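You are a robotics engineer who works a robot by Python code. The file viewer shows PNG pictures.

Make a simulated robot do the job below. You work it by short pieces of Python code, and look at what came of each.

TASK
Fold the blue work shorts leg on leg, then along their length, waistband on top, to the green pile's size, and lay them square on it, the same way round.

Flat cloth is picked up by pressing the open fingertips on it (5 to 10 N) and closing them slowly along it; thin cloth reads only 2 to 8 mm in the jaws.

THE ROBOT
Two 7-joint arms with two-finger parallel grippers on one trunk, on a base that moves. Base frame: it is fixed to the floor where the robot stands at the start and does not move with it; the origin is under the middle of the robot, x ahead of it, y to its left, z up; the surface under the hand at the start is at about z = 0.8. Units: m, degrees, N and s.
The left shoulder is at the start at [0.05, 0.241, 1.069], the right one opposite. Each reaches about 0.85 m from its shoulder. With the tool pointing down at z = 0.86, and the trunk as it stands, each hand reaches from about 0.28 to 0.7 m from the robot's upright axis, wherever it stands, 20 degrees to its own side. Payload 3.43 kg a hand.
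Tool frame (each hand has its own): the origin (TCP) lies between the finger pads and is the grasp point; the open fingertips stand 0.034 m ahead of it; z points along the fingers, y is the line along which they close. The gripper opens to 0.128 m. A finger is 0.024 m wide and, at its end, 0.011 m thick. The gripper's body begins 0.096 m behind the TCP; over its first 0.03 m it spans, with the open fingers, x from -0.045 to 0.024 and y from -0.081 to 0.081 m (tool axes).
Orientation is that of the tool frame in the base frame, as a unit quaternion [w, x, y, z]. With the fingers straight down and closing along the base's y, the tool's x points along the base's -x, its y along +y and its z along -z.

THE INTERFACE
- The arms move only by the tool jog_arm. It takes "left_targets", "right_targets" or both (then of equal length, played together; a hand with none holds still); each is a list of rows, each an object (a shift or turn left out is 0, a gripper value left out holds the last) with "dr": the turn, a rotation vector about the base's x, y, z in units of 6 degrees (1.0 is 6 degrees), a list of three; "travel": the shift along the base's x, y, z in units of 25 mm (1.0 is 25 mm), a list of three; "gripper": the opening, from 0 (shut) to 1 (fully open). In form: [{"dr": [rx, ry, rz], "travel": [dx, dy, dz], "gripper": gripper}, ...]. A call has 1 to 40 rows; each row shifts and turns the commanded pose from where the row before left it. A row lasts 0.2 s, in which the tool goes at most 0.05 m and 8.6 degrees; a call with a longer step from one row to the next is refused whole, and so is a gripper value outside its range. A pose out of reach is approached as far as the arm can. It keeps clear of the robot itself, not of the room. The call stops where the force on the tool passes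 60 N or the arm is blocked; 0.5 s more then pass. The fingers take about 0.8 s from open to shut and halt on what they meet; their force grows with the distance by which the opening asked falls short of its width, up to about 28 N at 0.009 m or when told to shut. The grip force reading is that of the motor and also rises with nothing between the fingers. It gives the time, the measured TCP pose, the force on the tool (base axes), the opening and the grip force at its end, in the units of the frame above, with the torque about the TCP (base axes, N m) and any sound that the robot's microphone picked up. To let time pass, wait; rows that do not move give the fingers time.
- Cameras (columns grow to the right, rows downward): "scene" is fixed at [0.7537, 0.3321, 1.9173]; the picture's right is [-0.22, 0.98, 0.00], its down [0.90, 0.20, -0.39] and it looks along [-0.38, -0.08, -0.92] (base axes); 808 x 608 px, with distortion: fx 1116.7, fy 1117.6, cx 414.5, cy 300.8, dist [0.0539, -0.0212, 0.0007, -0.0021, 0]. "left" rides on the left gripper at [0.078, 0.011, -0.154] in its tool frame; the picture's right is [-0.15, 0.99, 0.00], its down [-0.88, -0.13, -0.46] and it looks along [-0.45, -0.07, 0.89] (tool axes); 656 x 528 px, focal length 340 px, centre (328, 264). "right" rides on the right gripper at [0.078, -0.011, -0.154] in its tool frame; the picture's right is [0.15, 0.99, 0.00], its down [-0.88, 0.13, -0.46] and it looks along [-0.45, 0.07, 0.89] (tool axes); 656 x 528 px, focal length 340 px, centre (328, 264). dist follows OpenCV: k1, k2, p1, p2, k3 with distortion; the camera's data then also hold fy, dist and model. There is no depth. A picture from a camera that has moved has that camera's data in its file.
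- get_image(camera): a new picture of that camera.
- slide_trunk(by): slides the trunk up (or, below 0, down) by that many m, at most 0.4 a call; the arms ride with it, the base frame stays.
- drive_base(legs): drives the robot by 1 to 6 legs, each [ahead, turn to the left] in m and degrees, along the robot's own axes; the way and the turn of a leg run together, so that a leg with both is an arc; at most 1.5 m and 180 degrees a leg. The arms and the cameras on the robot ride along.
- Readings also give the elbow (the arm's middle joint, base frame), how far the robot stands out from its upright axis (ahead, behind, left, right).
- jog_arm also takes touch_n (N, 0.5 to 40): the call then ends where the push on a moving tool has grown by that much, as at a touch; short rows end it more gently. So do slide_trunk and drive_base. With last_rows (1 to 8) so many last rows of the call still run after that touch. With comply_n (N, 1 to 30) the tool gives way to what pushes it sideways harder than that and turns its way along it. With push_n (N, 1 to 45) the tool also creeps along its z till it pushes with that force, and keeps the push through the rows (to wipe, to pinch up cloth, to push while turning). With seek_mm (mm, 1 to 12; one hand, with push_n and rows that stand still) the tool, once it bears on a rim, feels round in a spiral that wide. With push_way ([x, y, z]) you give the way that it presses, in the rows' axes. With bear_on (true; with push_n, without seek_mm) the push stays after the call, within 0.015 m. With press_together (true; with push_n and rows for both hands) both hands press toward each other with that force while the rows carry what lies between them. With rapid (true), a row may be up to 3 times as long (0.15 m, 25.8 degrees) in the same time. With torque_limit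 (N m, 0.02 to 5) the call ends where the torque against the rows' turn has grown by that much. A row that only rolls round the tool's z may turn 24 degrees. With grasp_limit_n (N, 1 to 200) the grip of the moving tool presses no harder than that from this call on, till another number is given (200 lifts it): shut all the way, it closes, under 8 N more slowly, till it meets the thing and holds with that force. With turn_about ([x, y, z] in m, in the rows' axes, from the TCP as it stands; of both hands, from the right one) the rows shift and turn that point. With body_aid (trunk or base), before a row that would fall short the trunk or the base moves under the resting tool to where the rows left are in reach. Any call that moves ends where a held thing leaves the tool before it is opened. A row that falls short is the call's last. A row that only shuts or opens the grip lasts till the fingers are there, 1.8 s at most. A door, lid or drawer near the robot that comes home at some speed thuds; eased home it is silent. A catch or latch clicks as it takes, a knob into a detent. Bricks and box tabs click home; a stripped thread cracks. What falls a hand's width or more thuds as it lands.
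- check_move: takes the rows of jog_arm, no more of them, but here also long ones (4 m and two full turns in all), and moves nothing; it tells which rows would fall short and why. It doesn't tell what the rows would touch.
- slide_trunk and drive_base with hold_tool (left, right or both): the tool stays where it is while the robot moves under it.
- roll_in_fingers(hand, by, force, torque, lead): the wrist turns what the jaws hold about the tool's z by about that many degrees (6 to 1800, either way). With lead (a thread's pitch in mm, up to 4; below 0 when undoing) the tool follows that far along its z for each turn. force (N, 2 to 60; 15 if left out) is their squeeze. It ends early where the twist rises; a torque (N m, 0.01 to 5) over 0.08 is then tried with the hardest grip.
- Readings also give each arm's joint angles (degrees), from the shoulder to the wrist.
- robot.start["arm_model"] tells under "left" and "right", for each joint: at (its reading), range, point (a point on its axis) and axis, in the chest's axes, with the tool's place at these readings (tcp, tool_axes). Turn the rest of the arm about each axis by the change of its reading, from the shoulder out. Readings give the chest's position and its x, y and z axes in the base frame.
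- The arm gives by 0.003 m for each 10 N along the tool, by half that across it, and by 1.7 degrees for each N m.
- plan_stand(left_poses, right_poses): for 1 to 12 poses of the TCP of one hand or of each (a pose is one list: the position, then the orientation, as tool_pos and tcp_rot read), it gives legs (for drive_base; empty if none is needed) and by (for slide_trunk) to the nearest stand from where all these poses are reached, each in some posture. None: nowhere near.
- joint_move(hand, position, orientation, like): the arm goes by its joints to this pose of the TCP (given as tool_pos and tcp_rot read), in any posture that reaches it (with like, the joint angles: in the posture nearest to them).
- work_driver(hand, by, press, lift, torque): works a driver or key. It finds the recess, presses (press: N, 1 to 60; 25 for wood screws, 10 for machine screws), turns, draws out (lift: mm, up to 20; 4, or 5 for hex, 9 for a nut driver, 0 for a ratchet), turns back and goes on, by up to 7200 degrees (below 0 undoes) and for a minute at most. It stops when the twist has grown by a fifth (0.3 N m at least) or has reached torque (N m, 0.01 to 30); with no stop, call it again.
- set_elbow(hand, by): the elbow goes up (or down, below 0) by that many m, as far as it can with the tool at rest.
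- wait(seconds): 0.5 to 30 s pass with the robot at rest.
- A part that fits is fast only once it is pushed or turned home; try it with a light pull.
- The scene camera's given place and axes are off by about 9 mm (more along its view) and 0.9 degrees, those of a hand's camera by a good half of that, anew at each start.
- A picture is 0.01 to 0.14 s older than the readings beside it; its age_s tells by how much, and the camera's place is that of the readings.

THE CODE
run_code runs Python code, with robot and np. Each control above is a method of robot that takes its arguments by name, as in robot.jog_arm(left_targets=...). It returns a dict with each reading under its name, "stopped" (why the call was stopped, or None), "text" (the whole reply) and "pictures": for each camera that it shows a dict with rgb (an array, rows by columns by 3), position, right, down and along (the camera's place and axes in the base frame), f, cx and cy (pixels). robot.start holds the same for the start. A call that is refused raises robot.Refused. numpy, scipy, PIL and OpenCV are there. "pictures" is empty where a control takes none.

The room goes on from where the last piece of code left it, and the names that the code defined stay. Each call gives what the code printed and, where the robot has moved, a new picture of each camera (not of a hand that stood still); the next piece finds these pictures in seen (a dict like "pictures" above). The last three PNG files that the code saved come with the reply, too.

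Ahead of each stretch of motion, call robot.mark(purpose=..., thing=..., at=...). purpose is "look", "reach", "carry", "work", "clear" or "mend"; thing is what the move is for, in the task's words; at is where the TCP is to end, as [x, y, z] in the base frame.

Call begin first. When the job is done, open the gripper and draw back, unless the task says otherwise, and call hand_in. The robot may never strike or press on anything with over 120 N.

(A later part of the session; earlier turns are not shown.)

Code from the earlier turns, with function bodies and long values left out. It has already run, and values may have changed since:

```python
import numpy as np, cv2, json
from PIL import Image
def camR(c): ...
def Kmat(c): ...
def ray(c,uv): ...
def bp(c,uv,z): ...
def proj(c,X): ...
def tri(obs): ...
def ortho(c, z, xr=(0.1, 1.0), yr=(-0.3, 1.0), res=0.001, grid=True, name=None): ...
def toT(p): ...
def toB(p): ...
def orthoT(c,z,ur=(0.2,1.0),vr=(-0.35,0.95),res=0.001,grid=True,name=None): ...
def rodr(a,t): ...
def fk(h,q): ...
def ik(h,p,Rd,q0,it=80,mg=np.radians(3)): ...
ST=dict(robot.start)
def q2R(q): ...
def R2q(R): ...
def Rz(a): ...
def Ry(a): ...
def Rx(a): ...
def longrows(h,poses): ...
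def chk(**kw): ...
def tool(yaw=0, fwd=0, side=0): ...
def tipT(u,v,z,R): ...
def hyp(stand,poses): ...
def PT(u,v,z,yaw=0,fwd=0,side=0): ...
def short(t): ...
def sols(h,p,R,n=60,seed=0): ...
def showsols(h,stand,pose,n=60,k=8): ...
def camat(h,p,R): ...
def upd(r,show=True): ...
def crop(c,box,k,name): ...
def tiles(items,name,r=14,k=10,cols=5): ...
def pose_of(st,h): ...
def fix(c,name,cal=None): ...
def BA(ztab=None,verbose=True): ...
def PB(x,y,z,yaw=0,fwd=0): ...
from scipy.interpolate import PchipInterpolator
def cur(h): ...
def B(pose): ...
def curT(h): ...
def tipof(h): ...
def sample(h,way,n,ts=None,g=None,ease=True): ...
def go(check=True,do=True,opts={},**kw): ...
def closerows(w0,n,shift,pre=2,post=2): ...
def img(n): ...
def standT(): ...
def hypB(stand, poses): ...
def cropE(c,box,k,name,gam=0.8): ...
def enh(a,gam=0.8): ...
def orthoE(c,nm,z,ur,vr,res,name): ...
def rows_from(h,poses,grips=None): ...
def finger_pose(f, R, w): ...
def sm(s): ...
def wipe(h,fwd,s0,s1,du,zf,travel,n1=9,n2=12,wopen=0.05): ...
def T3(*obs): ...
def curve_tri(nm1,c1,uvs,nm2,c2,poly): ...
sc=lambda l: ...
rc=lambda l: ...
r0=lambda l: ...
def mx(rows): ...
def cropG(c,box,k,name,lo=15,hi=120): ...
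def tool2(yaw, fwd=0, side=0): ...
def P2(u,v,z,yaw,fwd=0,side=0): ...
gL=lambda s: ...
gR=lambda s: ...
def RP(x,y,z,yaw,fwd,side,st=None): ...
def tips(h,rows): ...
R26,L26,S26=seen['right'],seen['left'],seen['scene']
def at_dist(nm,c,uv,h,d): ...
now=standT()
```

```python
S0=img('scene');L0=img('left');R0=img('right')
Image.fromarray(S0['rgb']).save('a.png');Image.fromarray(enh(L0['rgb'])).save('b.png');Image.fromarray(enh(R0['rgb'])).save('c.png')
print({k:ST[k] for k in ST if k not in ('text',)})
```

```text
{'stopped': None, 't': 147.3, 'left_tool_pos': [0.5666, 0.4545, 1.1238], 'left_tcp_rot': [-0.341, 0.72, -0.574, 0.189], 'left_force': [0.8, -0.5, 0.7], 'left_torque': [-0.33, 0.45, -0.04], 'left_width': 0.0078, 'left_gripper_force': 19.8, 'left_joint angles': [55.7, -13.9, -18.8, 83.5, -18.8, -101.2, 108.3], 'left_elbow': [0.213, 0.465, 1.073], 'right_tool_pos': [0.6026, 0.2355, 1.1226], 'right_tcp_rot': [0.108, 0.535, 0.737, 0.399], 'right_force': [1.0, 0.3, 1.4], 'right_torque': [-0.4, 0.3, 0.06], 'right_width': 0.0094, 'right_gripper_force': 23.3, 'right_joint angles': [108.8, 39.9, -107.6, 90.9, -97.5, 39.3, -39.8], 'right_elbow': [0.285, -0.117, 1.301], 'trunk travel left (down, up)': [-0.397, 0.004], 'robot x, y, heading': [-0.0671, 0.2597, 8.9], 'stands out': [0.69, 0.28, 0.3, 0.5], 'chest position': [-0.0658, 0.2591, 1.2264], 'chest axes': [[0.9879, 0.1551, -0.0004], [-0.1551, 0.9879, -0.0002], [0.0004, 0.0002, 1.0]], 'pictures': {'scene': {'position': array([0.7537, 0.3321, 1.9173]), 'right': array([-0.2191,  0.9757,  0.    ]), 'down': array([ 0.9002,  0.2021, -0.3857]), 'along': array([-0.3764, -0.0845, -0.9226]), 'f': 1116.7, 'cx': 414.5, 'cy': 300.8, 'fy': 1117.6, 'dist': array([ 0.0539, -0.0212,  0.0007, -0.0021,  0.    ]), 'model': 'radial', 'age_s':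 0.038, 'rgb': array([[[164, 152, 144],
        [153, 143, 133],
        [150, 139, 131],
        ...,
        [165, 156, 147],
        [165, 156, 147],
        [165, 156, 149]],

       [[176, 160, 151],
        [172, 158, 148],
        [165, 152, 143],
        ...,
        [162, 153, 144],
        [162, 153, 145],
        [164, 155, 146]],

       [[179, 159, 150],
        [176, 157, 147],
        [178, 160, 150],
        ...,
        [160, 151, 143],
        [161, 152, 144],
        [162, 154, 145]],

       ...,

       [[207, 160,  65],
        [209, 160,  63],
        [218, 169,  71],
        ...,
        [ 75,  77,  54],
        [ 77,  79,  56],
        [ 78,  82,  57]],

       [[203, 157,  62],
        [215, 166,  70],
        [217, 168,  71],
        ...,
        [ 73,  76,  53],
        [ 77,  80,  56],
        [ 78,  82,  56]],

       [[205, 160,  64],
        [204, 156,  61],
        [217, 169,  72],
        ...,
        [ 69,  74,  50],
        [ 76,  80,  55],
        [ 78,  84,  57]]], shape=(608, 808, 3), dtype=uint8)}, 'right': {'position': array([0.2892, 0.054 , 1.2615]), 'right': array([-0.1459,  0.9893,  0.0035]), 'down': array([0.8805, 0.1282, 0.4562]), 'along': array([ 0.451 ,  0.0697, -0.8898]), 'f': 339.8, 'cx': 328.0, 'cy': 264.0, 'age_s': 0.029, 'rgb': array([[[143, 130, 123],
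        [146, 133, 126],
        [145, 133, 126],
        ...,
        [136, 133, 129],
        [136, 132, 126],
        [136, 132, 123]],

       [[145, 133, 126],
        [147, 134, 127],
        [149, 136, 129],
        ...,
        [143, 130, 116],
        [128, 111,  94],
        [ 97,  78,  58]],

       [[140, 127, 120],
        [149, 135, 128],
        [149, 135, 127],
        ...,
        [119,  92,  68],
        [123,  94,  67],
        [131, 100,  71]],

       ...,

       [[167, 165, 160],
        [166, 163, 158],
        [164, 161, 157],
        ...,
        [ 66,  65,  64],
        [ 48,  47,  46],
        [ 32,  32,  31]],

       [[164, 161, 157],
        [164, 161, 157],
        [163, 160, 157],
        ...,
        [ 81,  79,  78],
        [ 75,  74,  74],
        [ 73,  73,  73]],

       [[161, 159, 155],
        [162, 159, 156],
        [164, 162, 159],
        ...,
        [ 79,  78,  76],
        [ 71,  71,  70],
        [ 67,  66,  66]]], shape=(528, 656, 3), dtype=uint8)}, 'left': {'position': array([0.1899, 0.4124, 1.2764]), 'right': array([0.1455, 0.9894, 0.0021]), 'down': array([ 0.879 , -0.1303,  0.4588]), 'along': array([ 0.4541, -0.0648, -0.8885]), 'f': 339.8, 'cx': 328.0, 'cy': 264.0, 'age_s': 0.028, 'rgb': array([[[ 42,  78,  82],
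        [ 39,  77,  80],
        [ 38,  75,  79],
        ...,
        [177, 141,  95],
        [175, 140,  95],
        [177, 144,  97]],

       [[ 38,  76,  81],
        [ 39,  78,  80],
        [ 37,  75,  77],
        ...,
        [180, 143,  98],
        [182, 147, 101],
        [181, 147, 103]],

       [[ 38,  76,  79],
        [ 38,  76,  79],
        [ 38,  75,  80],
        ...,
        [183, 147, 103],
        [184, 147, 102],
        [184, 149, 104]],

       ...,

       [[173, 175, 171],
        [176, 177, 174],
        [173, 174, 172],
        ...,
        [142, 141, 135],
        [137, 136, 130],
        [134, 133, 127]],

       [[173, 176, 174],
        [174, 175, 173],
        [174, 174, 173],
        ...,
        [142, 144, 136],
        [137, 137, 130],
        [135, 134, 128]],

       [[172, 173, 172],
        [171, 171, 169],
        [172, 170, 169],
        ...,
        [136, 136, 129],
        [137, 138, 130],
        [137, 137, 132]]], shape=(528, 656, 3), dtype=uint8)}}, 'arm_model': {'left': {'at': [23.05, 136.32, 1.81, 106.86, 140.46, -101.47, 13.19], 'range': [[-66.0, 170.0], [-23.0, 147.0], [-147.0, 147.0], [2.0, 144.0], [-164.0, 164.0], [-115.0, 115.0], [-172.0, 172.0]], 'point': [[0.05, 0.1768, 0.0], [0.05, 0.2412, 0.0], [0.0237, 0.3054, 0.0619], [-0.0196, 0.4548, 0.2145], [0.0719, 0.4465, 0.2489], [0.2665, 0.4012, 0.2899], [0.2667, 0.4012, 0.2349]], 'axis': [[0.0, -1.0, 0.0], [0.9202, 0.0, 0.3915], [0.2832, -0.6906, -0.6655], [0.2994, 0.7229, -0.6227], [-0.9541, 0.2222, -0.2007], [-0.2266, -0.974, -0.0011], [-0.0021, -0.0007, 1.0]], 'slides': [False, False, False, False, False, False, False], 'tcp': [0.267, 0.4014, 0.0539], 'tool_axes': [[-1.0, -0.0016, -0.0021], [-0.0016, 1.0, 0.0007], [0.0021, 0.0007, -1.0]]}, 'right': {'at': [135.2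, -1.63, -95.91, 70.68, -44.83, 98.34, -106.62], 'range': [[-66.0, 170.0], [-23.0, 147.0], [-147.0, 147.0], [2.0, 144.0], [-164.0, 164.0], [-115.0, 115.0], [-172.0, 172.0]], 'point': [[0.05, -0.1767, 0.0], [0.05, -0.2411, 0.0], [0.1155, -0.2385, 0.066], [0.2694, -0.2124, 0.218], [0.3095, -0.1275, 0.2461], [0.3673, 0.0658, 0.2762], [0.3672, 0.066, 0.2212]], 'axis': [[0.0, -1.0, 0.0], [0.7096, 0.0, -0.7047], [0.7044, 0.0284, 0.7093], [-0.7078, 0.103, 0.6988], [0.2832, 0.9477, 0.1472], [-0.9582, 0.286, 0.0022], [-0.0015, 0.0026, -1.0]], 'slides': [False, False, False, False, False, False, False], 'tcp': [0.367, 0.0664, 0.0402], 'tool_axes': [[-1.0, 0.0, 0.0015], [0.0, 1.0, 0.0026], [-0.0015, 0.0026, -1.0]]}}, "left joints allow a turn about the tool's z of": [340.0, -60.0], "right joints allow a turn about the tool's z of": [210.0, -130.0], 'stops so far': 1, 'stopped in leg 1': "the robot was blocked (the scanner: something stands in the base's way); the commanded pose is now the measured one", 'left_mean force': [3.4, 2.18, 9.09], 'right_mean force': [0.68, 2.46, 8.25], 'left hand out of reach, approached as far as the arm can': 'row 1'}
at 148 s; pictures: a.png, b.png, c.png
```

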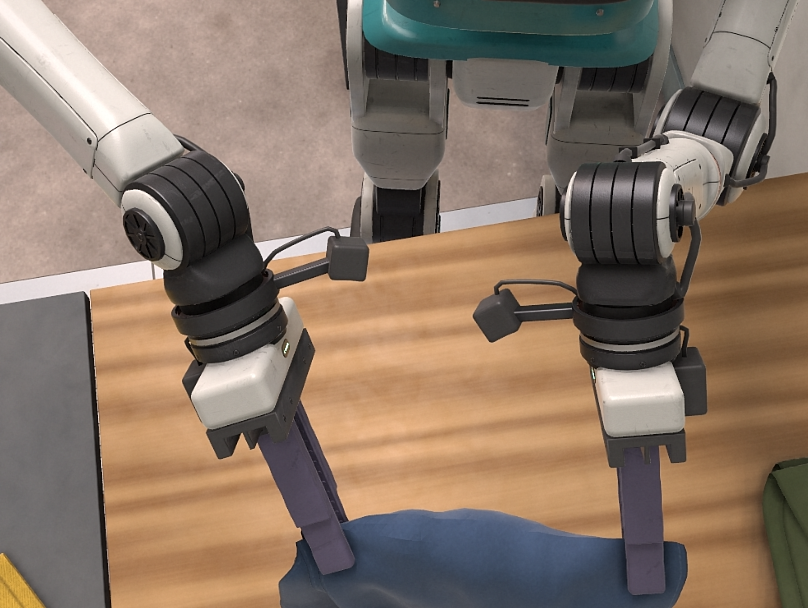

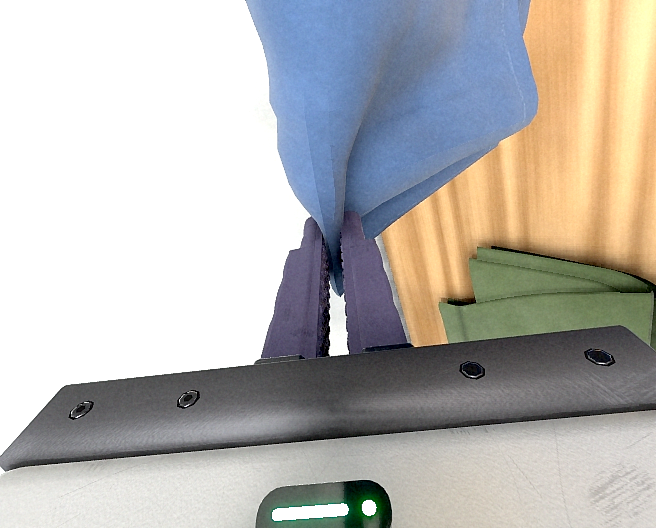

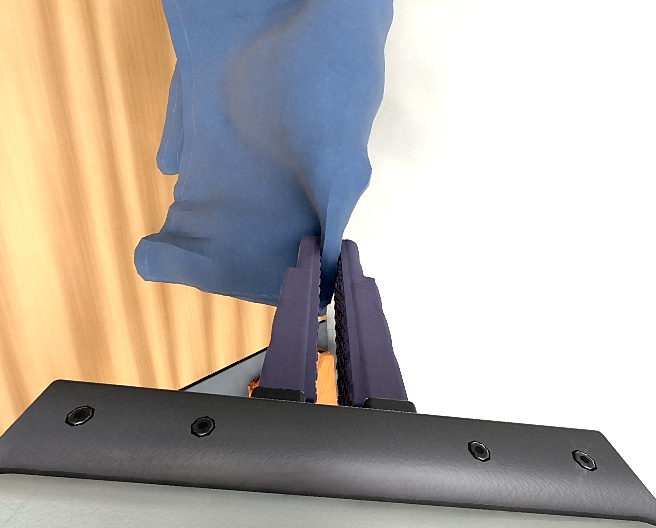

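```python
robot.mark(purpose='carry',thing='blue work shorts',at=[float(a) for a in toB([0.665,0.487,1.124])])
r=upd(robot.drive_base(legs=[[0,25]]))
print(r['text'][:400])
```

```text
stopped: None  t 149.5
 base T [0.04  0.266] hd 10.8 chest z 1.2264 out [0.69, 0.28, 0.3, 0.5]
  left tipT [0.6886 0.4902 1.1009] z [ 0.66  0.3  -0.69] y [-0.69 -0.13 -0.71] w 0.0078 gf 19.5 F [0.7 0.4 0.6] 
      q [55.7, -13.7, -19.0, 83.7, -18.8, -101.2, 108.3] elbowT [0.31 0.48 1.07]
  right tipT [0.7287 0.2788 1.1004] z [ 0.57  0.49 -0.66] y [0.7  0.13 0.7 ] w 0.0093 gf 23.8 F [1.5 1.3 1.6] 
      q [108.7, 40.0, -107.5, 91.0, -97.5, 39.3, -39.8] elbowT [ 0.4 -0.1  1.3]
t: 149.5
left_tool_pos: [0.4257, 0.7023, 1.1244]
left_tcp_rot: [-0.376, 0.825, -0.407, 0.111]
left_force: [0.5, 0.7, 0.6]
left_torque: [-0.47, 0.32, -0.29]
left_width: 0.0078
left_gripper_force: 19.5
left_joint angles: [55.7, -13.7, -19.0, 83.7, -18.8, -101.2, 108.3]
left_elbow: [0.1, 0.564, 1.073]
right_tool_pos: [0.5505, 0.5184, 1.1228]
right_tcp_rot: [0.019, 0.364, 0.834, 0.413]
right_force: [0
at 150 s; pictures: scene, right, left
```

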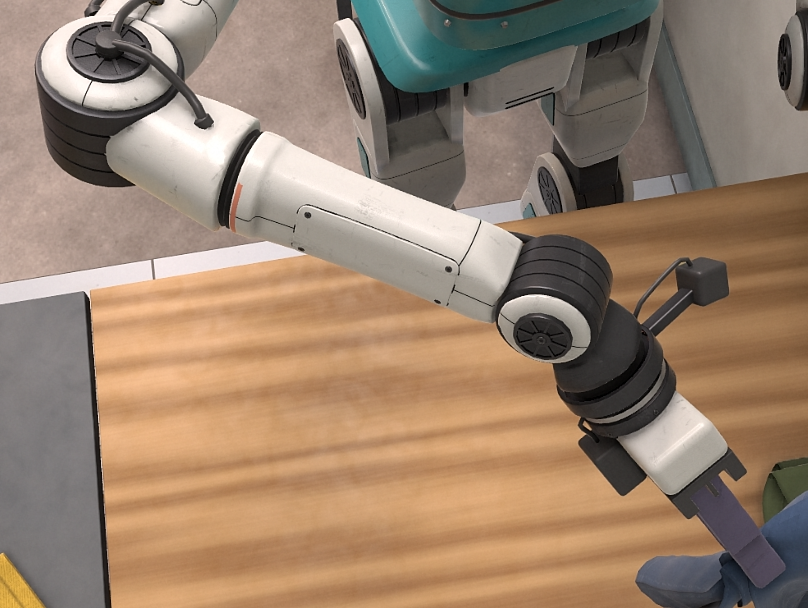

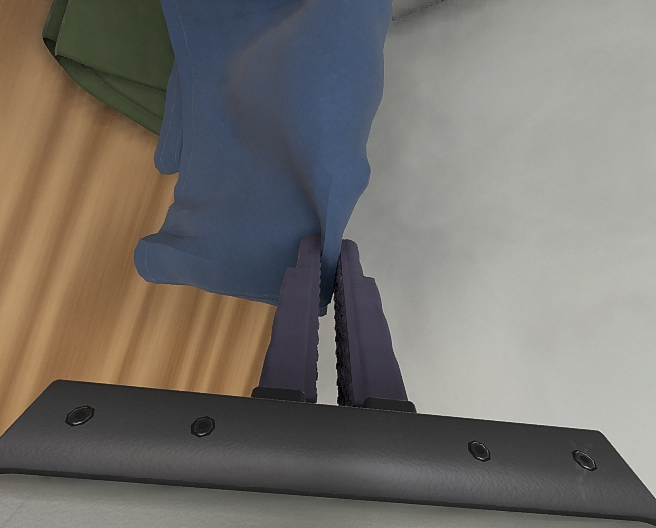

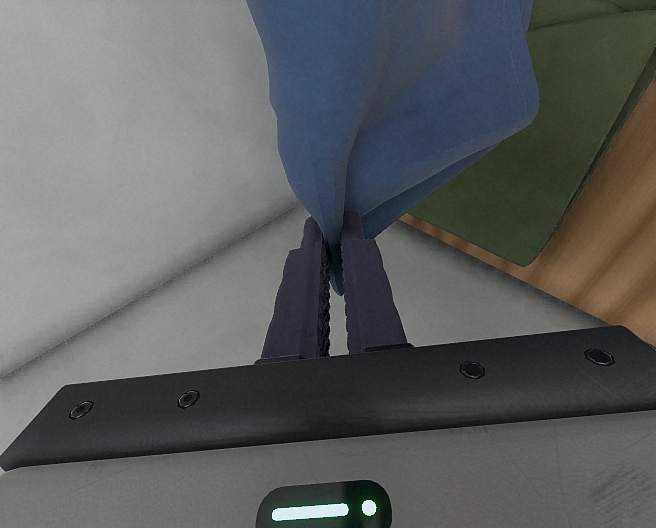

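```python
L1=seen['left'];R1=seen['right'];S1=seen['scene']
cL=fix(L1,'left');cR=fix(R1,'right')
for uv in [(528,265),(410,216),(655,52)]:
    print(uv,np.round(toT(bp(cL,np.array([uv],float),0.818)),4))
for uv in [(43,38),(160,133),(55,55)]:
    print(uv,np.round(toT(bp(cR,np.array([uv],float),0.81)),4))
vL,vR=0.649,0.4335
def both(u,z,f,dv=0): return B(P2(u,vL+dv,z,90,f,10)),B(P2(u,vR+dv,z,-90,f,22))
W=[both(0.80,1.097,58,-0.06),both(0.895,1.085,72),both(0.892,1.06,72),both(0.865,1.023,69),both(0.83,0.985,66),both(0.765,0.963,62),both(0.70,0.903,58),both(0.645,0.843,55)]
print(chk(left=[w[0] for w in W],right=[w[1] for w in W]))
orthoE(L1,'left',0.82,(0.5,0.95),(0.3,0.75),0.0007,'a.png')
```

```text
(528, 265) [[0.614  0.6707 0.818 ]]
(410, 216) [[0.791  0.6828 0.818 ]]
(655, 52) [[0.6102 0.433  0.818 ]]
(43, 38) [[0.6019 0.4145 0.81  ]]
(160, 133) [[0.7174 0.3836 0.81  ]]
(55, 55) [[0.6129 0.4057 0.81  ]]
every row is in reach
at 151 s; pictures: scene, a.png
```

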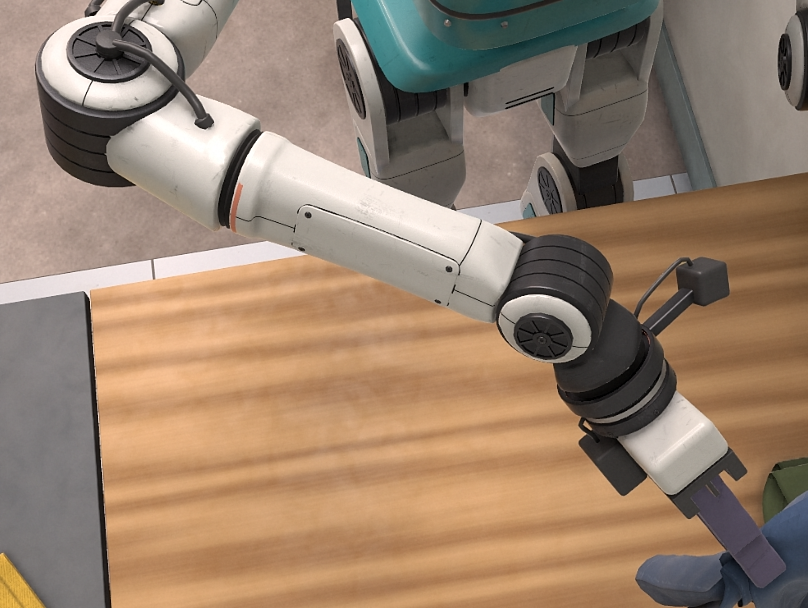

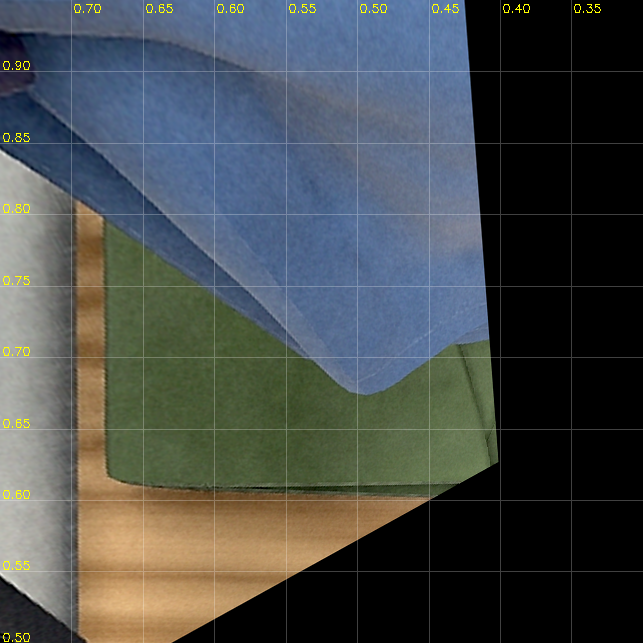

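```python
robot.mark(purpose='carry',thing='blue work shorts',at=[float(a) for a in both(0.895,1.075,72)[0][0]])
wl=[B(P2(0.80,0.585,1.098,90,58,12)),both(0.895,1.075,72)[0]]
wr=[B(P2(0.817,0.370,1.098,-90,58,24)),both(0.895,1.075,72)[1]]
rl=sample('left',wl,15,ts=[0.55,1]);rr=sample('right',wr,15,ts=[0.55,1])
tl=tips('left',rl);tr=tips('right',rr)
print(np.round(np.linalg.norm(np.array(tl)-np.array(tr),axis=1),4))
r=go(left=rl,right=rr)
```

```text
[0.2152 0.2152 0.2153 0.2154 0.2155 0.2156 0.2156 0.2157 0.2157 0.2157
 0.2156 0.2156 0.2156 0.2155 0.2155]
steps {'left': (0.022, 2.7), 'right': (0.02, 2.7)}
stopped: None  t 154.3
 base T [0.04  0.266] hd 10.9 chest z 1.2271 out [0.92, 0.28, 0.29, 0.3]
  left tipT [0.8952 0.6487 1.075 ] z [ 0.94  0.18 -0.3 ] y [-0.31 -0.   -0.95] w 0.0078 gf 19.5 F [-1.7 -0.1  1. ] 
      q [74.6, -1.1, -7.1, 18.1, -2.1, -20.5, 95.8] elbowT [0.34 0.56 1.16]
  right tipT [0.8944 0.4336 1.0749] z [ 0.88  0.37 -0.29] y [0.31 0.   0.95] w 0.008 gf 19.6 F [1.  0.6 1.5] 
      q [86.5, -7.3, -108.0, 24.6, -144.4, 19.5, -9.5] elbowT [0.42 0.15 1.2 ]
at 154 s; pictures: scene, right, left
```

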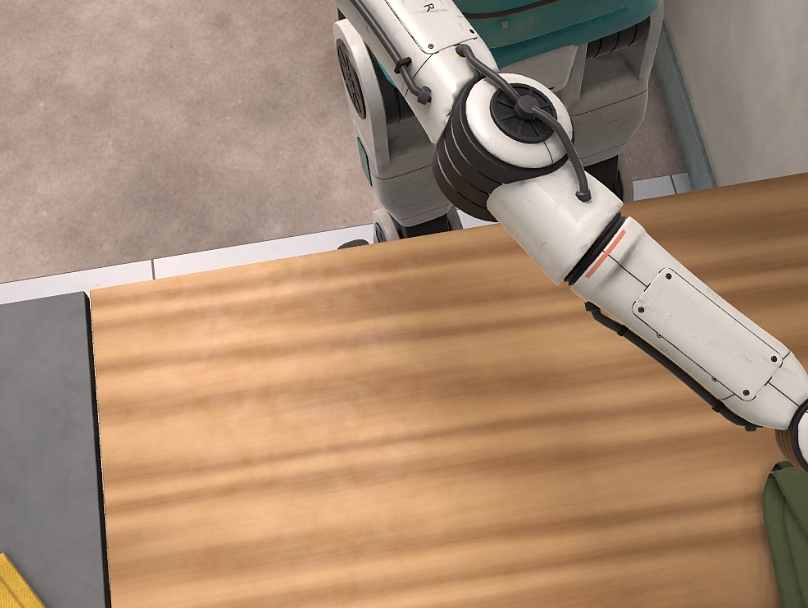

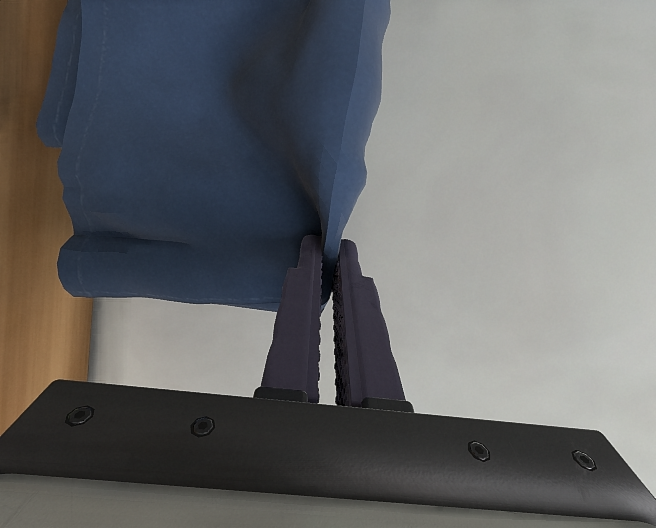

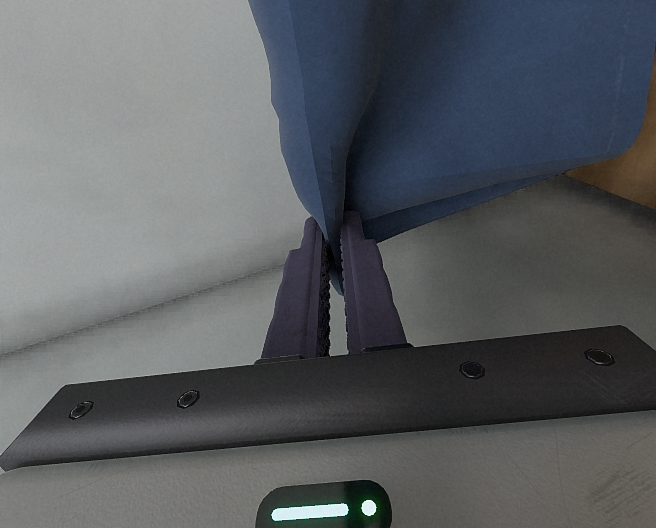

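```python
L2=seen['left'];R2=seen['right']
cL=fix(L2,'left');cR=fix(R2,'right')
print(np.round(toT(cL['position']),3),np.round(toT(cR['position']),3))
def along(c,uv,zs):
    for z in zs: print('  ',uv,z,np.round(toT(bp(c,np.array([uv],float),z))[0],3))
along(cR,(40,138),[0.83,0.85,0.87,0.89])
along(cR,(57,5),[0.83,0.85,0.87,0.89])
along(cR,(58,285),[0.88,0.9,0.92,0.94])
along(cR,(58,170),[0.88,0.9,0.92,0.94])
along(cL,(563,173),[0.85,0.87,0.9,0.92,0.94])
along(cL,(632,148),[0.88,0.9,0.92,0.94])
along(cL,(380,241),[0.95,0.98,1.0,1.02])
cropE(R2,(0,0,400,340),2,'a.png');cropE(L2,(256,0,656,320),2,'b.png')
```

```text
[0.731 0.54  1.119] [0.696 0.444 1.126]
   (40, 138) 0.83 [0.9   0.491 0.83 ]
   (40, 138) 0.85 [0.887 0.488 0.85 ]
   (40, 138) 0.87 [0.873 0.485 0.87 ]
   (40, 138) 0.89 [0.859 0.482 0.89 ]
   (57, 5) 0.83 [0.907 0.595 0.83 ]
   (57, 5) 0.85 [0.893 0.585 0.85 ]
   (57, 5) 0.87 [0.879 0.574 0.87 ]
   (57, 5) 0.89 [0.864 0.564 0.89 ]
   (58, 285) 0.88 [0.884 0.384 0.88 ]
   (58, 285) 0.9 [0.868 0.389 0.9  ]
   (58, 285) 0.92 [0.853 0.394 0.92 ]
   (58, 285) 0.94 [0.838 0.399 0.94 ]
   (58, 170) 0.88 [0.879 0.465 0.88 ]
   (58, 170) 0.9 [0.864 0.464 0.9  ]
   (58, 170) 0.92 [0.849 0.462 0.92 ]
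   (58, 170) 0.94 [0.834 0.46  0.94 ]
   (563, 173) 0.85 [0.938 0.687 0.85 ]
   (563, 173) 0.87 [0.923 0.676 0.87 ]
   (563, 173) 0.9 [0.9   0.659 0.9  ]
   (563, 173) 0.92 [0.884 0.649 0.92 ]
   (563, 173) 0.94 [0.869 0.638 0.94 ]
   (632, 148) 0.88 [0.874 0.639 0.88 ]
   (632, 148) 0.9 [0.862 0.631 0.9  ]
   (632, 148) 0.92 [0.85  0.623 0.92 ]
   (632, 148) 0.94 [0.838 0.614 0.94 ]
   (380, 241) 0.95 [1.11  0.825 0.95 ]
   (380, 241) 0.98 [1.043 0.775 0.98 ]
   (380, 241) 1.0 [0.998 0.741 1.   ]
   (380, 241) 1.02 [0.953 0.707 1.02 ]
at 154 s; pictures: a.png, b.png
```

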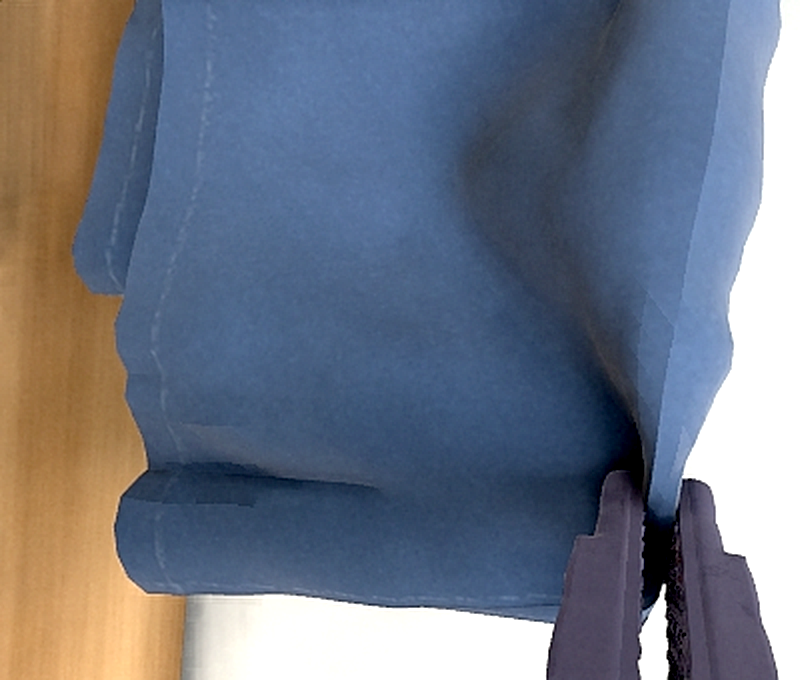

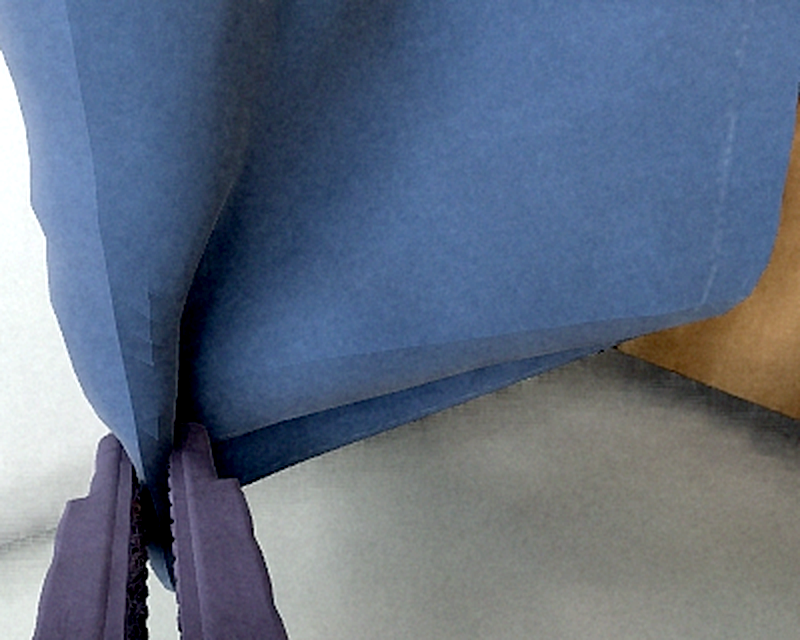

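```python
from scipy.optimize import minimize
import time
def sim2d(path,c=0.02,mu=0.7,edge=0.877,nst=70,gap=0.008,legang=-14,H=0.823):
    n1,n2=16,11; h1=0.234/n1; h2=0.158/n2; Bn=c**3
    path=np.array(path,float); d=np.r_[0,np.cumsum(np.linalg.norm(np.diff(path[:,:2],axis=0),axis=1))]
    pf=PchipInterpolator(d,path)
    def pos(th,tip):
        a=np.radians(tip[2]); nrm=np.array([np.cos(a),np.sin(a)])
        t1=th[...,:n1];t2=th[...,n1:]
        X1=np.stack([np.cumsum(np.sin(t1),-1),-np.cumsum(np.cos(t1),-1)],-1)*h1+tip[:2]+nrm*gap/2
        X2=np.stack([np.cumsum(np.sin(t2),-1),-np.cumsum(np.cos(t2),-1)],-1)*h2+tip[:2]-nrm*gap/2
        return X1,X2
    def sd(X):
        r=0.008
        dx=X[...,0]-(edge-r); dz=X[...,1]-(H-r)
        dp=np.hypot(np.maximum(dx,0),np.maximum(dz,0))+np.minimum(np.maximum(dx,dz),0)-r
        return np.minimum(dp,X[...,1]-0.798)-0.003
    kc=300.
    def pair(X1,X2):
        A=X1[...,None,:-1,:];Bv=X1[...,None,1:,:]-A;P=X2[...,:,None,:]
        t=np.clip(((P-A)*Bv).sum(-1)/h1**2,0,1)
        D=P-A-t[...,None]*Bv
        return np.sqrt((D**2).sum(-1).min(-1)+1e-12)
    def E(th,tip,Xp,N):
        X1,X2=pos(th,tip); a=np.radians(tip[2])
        k1=np.diff(th[...,:n1],axis=-1,prepend=a); k2=np.diff(th[...,n1:],axis=-1,prepend=a)
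        e=0.5*Bn*((k1**2).sum(-1)/h1+(k2**2).sum(-1)/h2)
        e=e+h1*X1[...,1].sum(-1)+h2*X2[...,1].sum(-1)
        X=np.concatenate([X1,X2],-2)
        e=e+0.5*kc*(np.minimum(sd(X),0)**2).sum(-1)
        g=gap+0.014*np.sin(np.pi*np.arange(1,n2+1)/(n2+3))*np.clip((tip[1]-0.86)/0.1,0,1)
        e=e+0.5*kc*0.2*(np.minimum(pair(X1,X2)-g,0)**2).sum(-1)
        if Xp is not None:
            dX=X-Xp
            e=e+(mu*N*np.sqrt(dX[...,0]**2+1e-8)).sum(-1)+0.02*(dX**2).sum((-1,-2))
        return e*1e3
    th=np.r_[np.zeros(n1),np.ones(n2)*np.radians(legang)]; Xp=None;N=None; out=[]; I=np.eye(n1+n2)*1e-6
    for s in np.linspace(0,d[-1],nst):
        tip=pf(s)
        for it in range(2):
            def fg(x):
                e=E(np.vstack([x[None],x+I,x-I]),tip,Xp,N); n=len(x); return e[0],(e[1:n+1]-e[n+1:])/2e-6
            th=minimize(fg,th,jac=True,method='BFGS',options=dict(maxiter=70,gtol=2e-3)).x
            X1,X2=pos(th,tip);X=np.vstack([X1,X2]);N=kc*np.maximum(-sd(X),0)
        Xp=X; out.append((tip,X1,X2))
    return out
from PIL import ImageDraw
def draw2d(outs,name):
    im=Image.new('RGB',(400*len(outs[0]),320*len(outs)),'white');D=ImageDraw.Draw(im)
    for j,row in enumerate(outs):
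      for i,o in enumerate(row):
        f=lambda p:(400*i+(p[0]-0.6)*1000,320*j+310-(p[1]-0.79)*1000)
        D.line([f((0.6,0.823)),f((0.877,0.823)),f((0.877,0.798)),f((0.98,0.798))],fill='green')
        for k in np.linspace(0,len(o)-1,8).astype(int):
            tip,X1,X2=o[k]
            D.line([f(tip)]+[f(p) for p in X1],fill='blue');D.line([f(tip)]+[f(p) for p in X2],fill='red')
    im.save(name)
PA=[(0.895,1.075,72),(0.892,1.06,72),(0.865,1.023,69),(0.83,0.985,66),(0.765,0.963,62),(0.70,0.903,58),(0.645,0.843,55)]
t0=time.time();o=sim2d(PA);print(time.time()-t0);draw2d([[o]],'a.png');print(o[0][1][-1],o[0][2][-1],o[-1][1][-1],o[-1][2][-1])
```

```text
5.1932337284088135
[0.9083539  0.84624035] [0.88617749 0.91352232] [0.87787483 0.82148469] [0.79860815 0.82577779]
at 154 s; pictures: a.png
```

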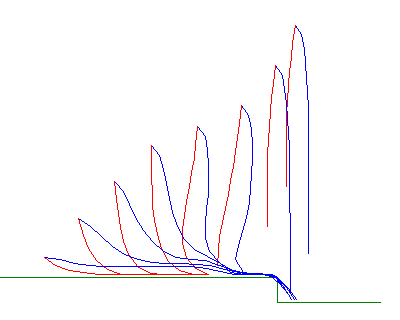

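```python
PB=[(0.895,1.075,72),(0.889,1.045,71),(0.868,1.012,69),(0.835,0.983,66),(0.775,0.962,62),(0.705,0.903,58),(0.645,0.843,55)]
PC=[(0.895,1.075,72),(0.892,1.055,72),(0.862,1.025,69),(0.82,0.985,66),(0.765,0.955,62),(0.70,0.90,58),(0.645,0.843,55)]
outs=[]
for P_ in (PA,PB,PC):
    row=[]
    for kw in (dict(c=0.03,mu=1.0),dict(c=0.014,mu=1.0),dict(c=0.02,mu=0.5,edge=0.91),dict(c=0.03,mu=1.0,edge=0.92)):
        o=sim2d(P_,nst=50,**kw);row.append(o);print(kw,np.round(o[-1][1][-1],3),np.round(o[-1][2][-1],3))
    outs.append(row)
draw2d(outs,'a.png')
```

```text
{'c': 0.03, 'mu': 1.0} [0.879 0.824] [0.799 0.826]
{'c': 0.014, 'mu': 1.0} [0.878 0.822] [0.794 0.826]
{'c': 0.02, 'mu': 0.5, 'edge': 0.91} [0.878 0.826] [0.798 0.826]
{'c': 0.03, 'mu': 1.0, 'edge': 0.92} [0.879 0.826] [0.799 0.826]
{'c': 0.03, 'mu': 1.0} [0.879 0.824] [0.799 0.826]
{'c': 0.014, 'mu': 1.0} [0.878 0.821] [0.799 0.826]
{'c': 0.02, 'mu': 0.5, 'edge': 0.91} [0.878 0.826] [0.798 0.826]
{'c': 0.03, 'mu': 1.0, 'edge': 0.92} [0.879 0.826] [0.799 0.826]
{'c': 0.03, 'mu': 1.0} [0.878 0.824] [0.798 0.834]
{'c': 0.014, 'mu': 1.0} [0.878 0.822] [0.794 0.826]
{'c': 0.02, 'mu': 0.5, 'edge': 0.91} [0.878 0.826] [0.798 0.826]
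{'c': 0.03, 'mu': 1.0, 'edge': 0.92} [0.879 0.826] [0.799 0.826]
at 154 s; pictures: a.png
```

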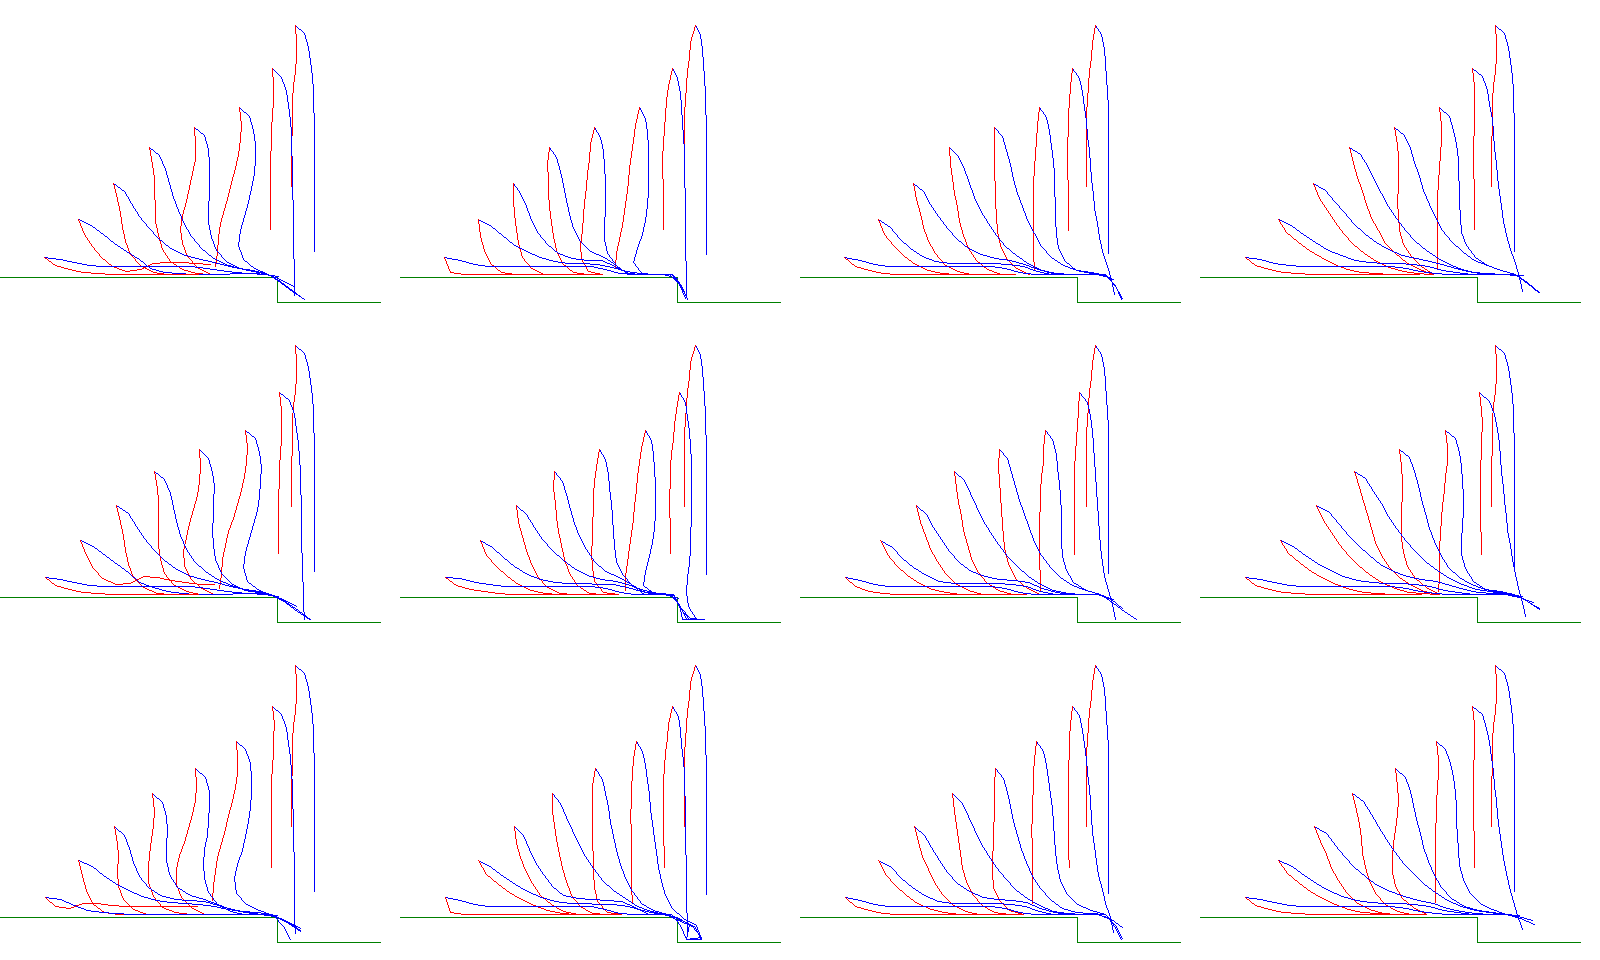

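```python
robot.mark(purpose='carry',thing='blue work shorts',at=[float(a) for a in both(0.645,0.843,55)[0][0]])
W=[both(0.891,1.056,72),both(0.866,1.021,69),both(0.834,0.986,66),both(0.768,0.964,62),both(0.735,0.937,60)]
rl=sample('left',[w[0] for w in W],20);rr=sample('right',[w[1] for w in W],20)
tl=np.array(tips('left',rl));tr=np.array(tips('right',rr))
print(np.round(np.c_[tl,tr],3))
r=go(left=rl,right=rr)
```

```text
[[0.894 0.649 1.068 0.894 0.434 1.068]
 [0.892 0.649 1.06  0.892 0.434 1.06 ]
 [0.889 0.649 1.052 0.89  0.433 1.052]
 [0.885 0.649 1.043 0.885 0.433 1.043]
 [0.878 0.649 1.035 0.878 0.433 1.035]
 [0.87  0.649 1.026 0.87  0.433 1.026]
 [0.862 0.649 1.016 0.862 0.434 1.016]
 [0.853 0.649 1.005 0.853 0.434 1.005]
 [0.844 0.649 0.994 0.844 0.434 0.994]
 [0.833 0.649 0.986 0.833 0.434 0.986]
 [0.821 0.649 0.98  0.821 0.433 0.98 ]
 [0.807 0.649 0.976 0.807 0.434 0.976]
 [0.793 0.649 0.973 0.793 0.433 0.973]
 [0.78  0.649 0.969 0.78  0.434 0.969]
 [0.769 0.649 0.965 0.769 0.433 0.965]
 [0.76  0.649 0.959 0.76  0.434 0.959]
 [0.752 0.649 0.953 0.752 0.433 0.953]
 [0.745 0.649 0.947 0.745 0.434 0.947]
 [0.739 0.649 0.941 0.739 0.433 0.941]
 [0.735 0.649 0.937 0.735 0.433 0.937]]
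steps {'left': (0.014, 0.9), 'right': (0.014, 0.9)}
stopped: None  t 159.2
 base T [0.04  0.266] hd 10.9 chest z 1.2268 out [0.76, 0.28, 0.33, 0.34]
  left tipT [0.7349 0.6493 0.9373] z [ 0.86  0.17 -0.49] y [-0.5   0.   -0.87] w 0.0077 gf 19.4 F [-0.2 -1.9  2.2] 
      q [32.8, 7.2, -7.7, 79.5, 3.3, -51.0, 92.9] elbowT [0.22 0.58 0.98]
  right tipT [0.7352 0.4334 0.9371] z [ 0.8   0.38 -0.46] y [ 0.5  -0.    0.87] w 0.008 gf 19.0 F [3.6 1.1 2.4] 
      q [83.7, 8.2, -112.7, 74.0, -164.2, 46.9, 21.1] elbowT [0.44 0.07 1.18]
at 159 s; pictures: scene, right, left
```

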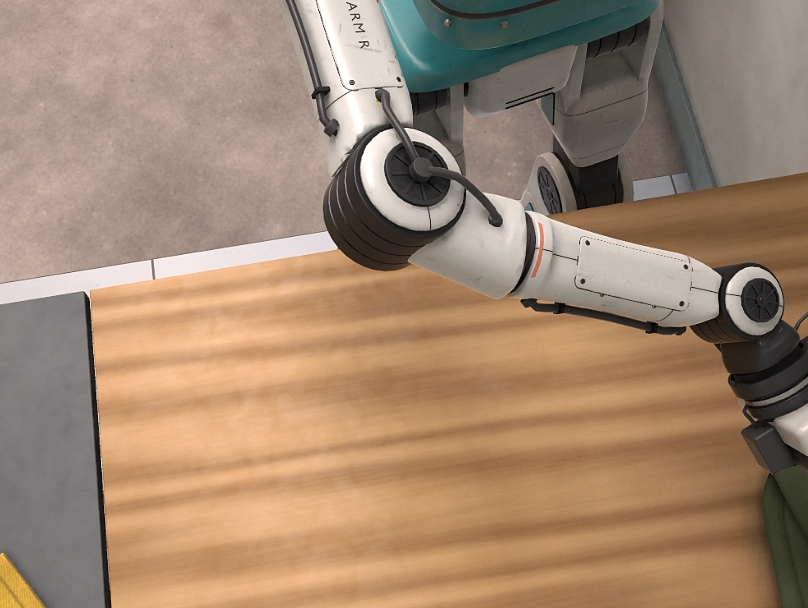

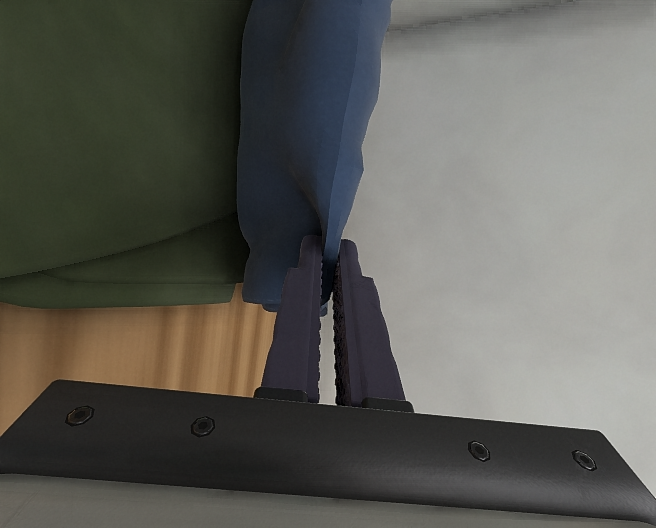

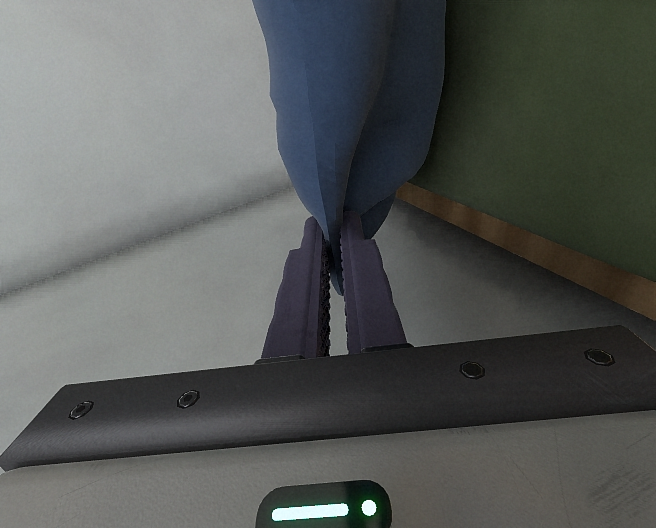

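```python
L3=seen['left'];R3=seen['right']
cL=fix(L3,'left');cR=fix(R3,'right')
print(np.round(toT(cL['position']),3),np.round(toT(cR['position']),3))
for uv in [(238,200),(243,50),(243,301),(275,311),(232,302),(30,308)]: along(cR,uv,[0.815,0.83,0.85])
for uv in [(444,50),(430,150),(408,183),(395,200),(375,237),(600,262)]: along(cL,uv,[0.82,0.835,0.86])
cropE(R3,(130,0,430,340),2,'a.png');cropE(L3,(230,0,530,320),2,'b.png')
```

```text
[0.582 0.543 1.015] [0.552 0.442 1.028]
   (238, 200) 0.815 [0.788 0.467 0.815]
   (238, 200) 0.83 [0.772 0.465 0.83 ]
   (238, 200) 0.85 [0.749 0.463 0.85 ]
   (243, 50) 0.815 [0.775 0.589 0.815]
   (243, 50) 0.83 [0.759 0.579 0.83 ]
   (243, 50) 0.85 [0.738 0.565 0.85 ]
   (243, 301) 0.815 [0.81  0.373 0.815]
   (243, 301) 0.83 [0.792 0.377 0.83 ]
   (243, 301) 0.85 [0.768 0.384 0.85 ]
   (275, 311) 0.815 [0.867 0.355 0.815]
   (275, 311) 0.83 [0.844 0.361 0.83 ]
   (275, 311) 0.85 [0.815 0.369 0.85 ]
   (232, 302) 0.815 [0.795 0.373 0.815]
   (232, 302) 0.83 [0.778 0.378 0.83 ]
   (232, 302) 0.85 [0.755 0.385 0.85 ]
   (30, 308) 0.815 [0.641 0.387 0.815]
   (30, 308) 0.83 [0.635 0.391 0.83 ]
   (30, 308) 0.85 [0.627 0.396 0.85 ]
   (444, 50) 0.82 [0.77  0.575 0.82 ]
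   (444, 50) 0.835 [0.755 0.573 0.835]
   (444, 50) 0.86 [0.731 0.568 0.86 ]
   (430, 150) 0.82 [0.779 0.643 0.82 ]
   (430, 150) 0.835 [0.764 0.635 0.835]
   (430, 150) 0.86 [0.739 0.622 0.86 ]
   (408, 183) 0.82 [0.805 0.679 0.82 ]
   (408, 183) 0.835 [0.788 0.668 0.835]
   (408, 183) 0.86 [0.759 0.651 0.86 ]
   (395, 200) 0.82 [0.824 0.703 0.82 ]
   (395, 200) 0.835 [0.805 0.691 0.835]
   (395, 200) 0.86 [0.774 0.67  0.86 ]
   (375, 237) 0.82 [0.863 0.765 0.82 ]
   (375, 237) 0.835 [0.841 0.748 0.835]
   (375, 237) 0.86 [0.805 0.72  0.86 ]
   (600, 262) 0.82 [0.645 0.678 0.82 ]
   (600, 262) 0.835 [0.64  0.667 0.835]
   (600, 262) 0.86 [0.632 0.65  0.86 ]
at 159 s; pictures: a.png, b.png
```

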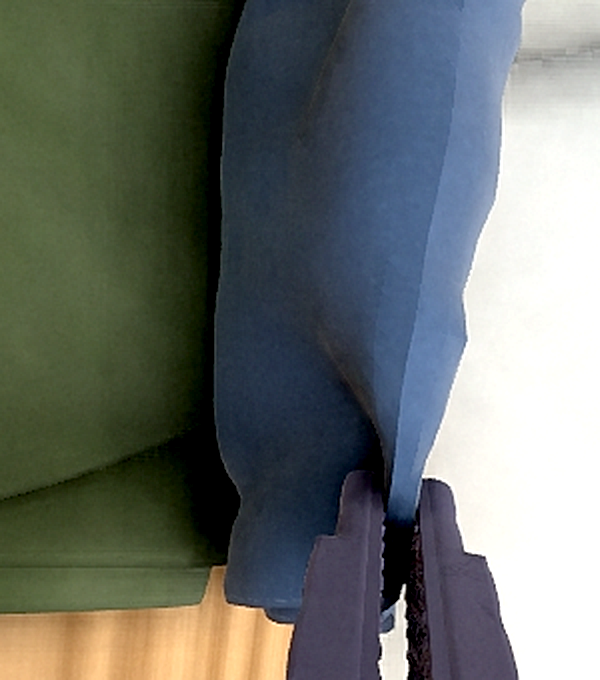

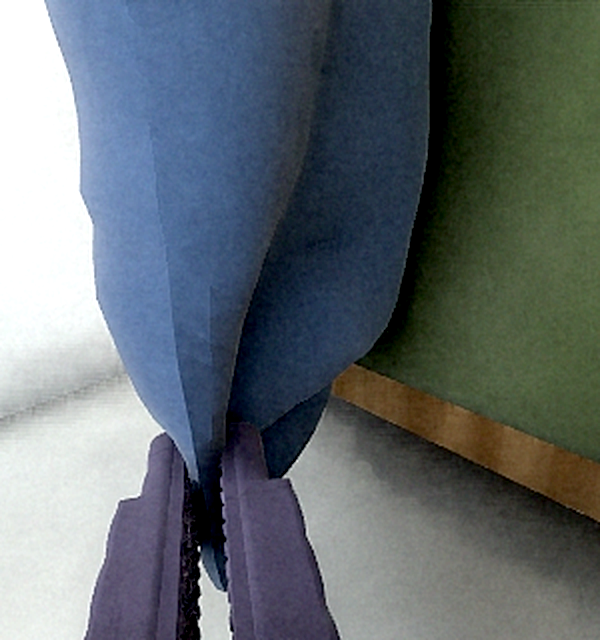

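```python
robot.mark(purpose='carry',thing='blue work shorts',at=[float(a) for a in both(0.649,0.845,55)[0][0]])
W=[both(0.697,0.900,58),both(0.649,0.845,55)]
rl=sample('left',[w[0] for w in W],12);rr=sample('right',[w[1] for w in W],12)
r=go(left=rl,right=rr)
```

```text
steps {'left': (0.013, 0.6), 'right': (0.013, 0.6)}
stopped: None  t 162.3
 base T [0.04  0.266] hd 10.9 chest z 1.2256 out [0.68, 0.28, 0.35, 0.3]
  left tipT [0.6489 0.6493 0.8453] z [ 0.81  0.17 -0.57] y [-0.57 -0.   -0.82] w 0.0077 gf 18.9 F [ 3.  -0.6  3. ] 
      q [16.3, 10.4, -7.5, 90.4, 2.6, -50.4, 94.5] elbowT [0.14 0.58 0.94]
  right tipT [0.6495 0.4342 0.8454] z [ 0.76  0.37 -0.53] y [ 0.57 -0.    0.82] w 0.008 gf 19.3 F [2.1 0.9 2.6] 
      q [88.7, -3.1, -137.0, 81.0, -163.9, 51.5, 51.1] elbowT [0.43 0.12 1.2 ]
at 162 s; pictures: scene, right, left
```

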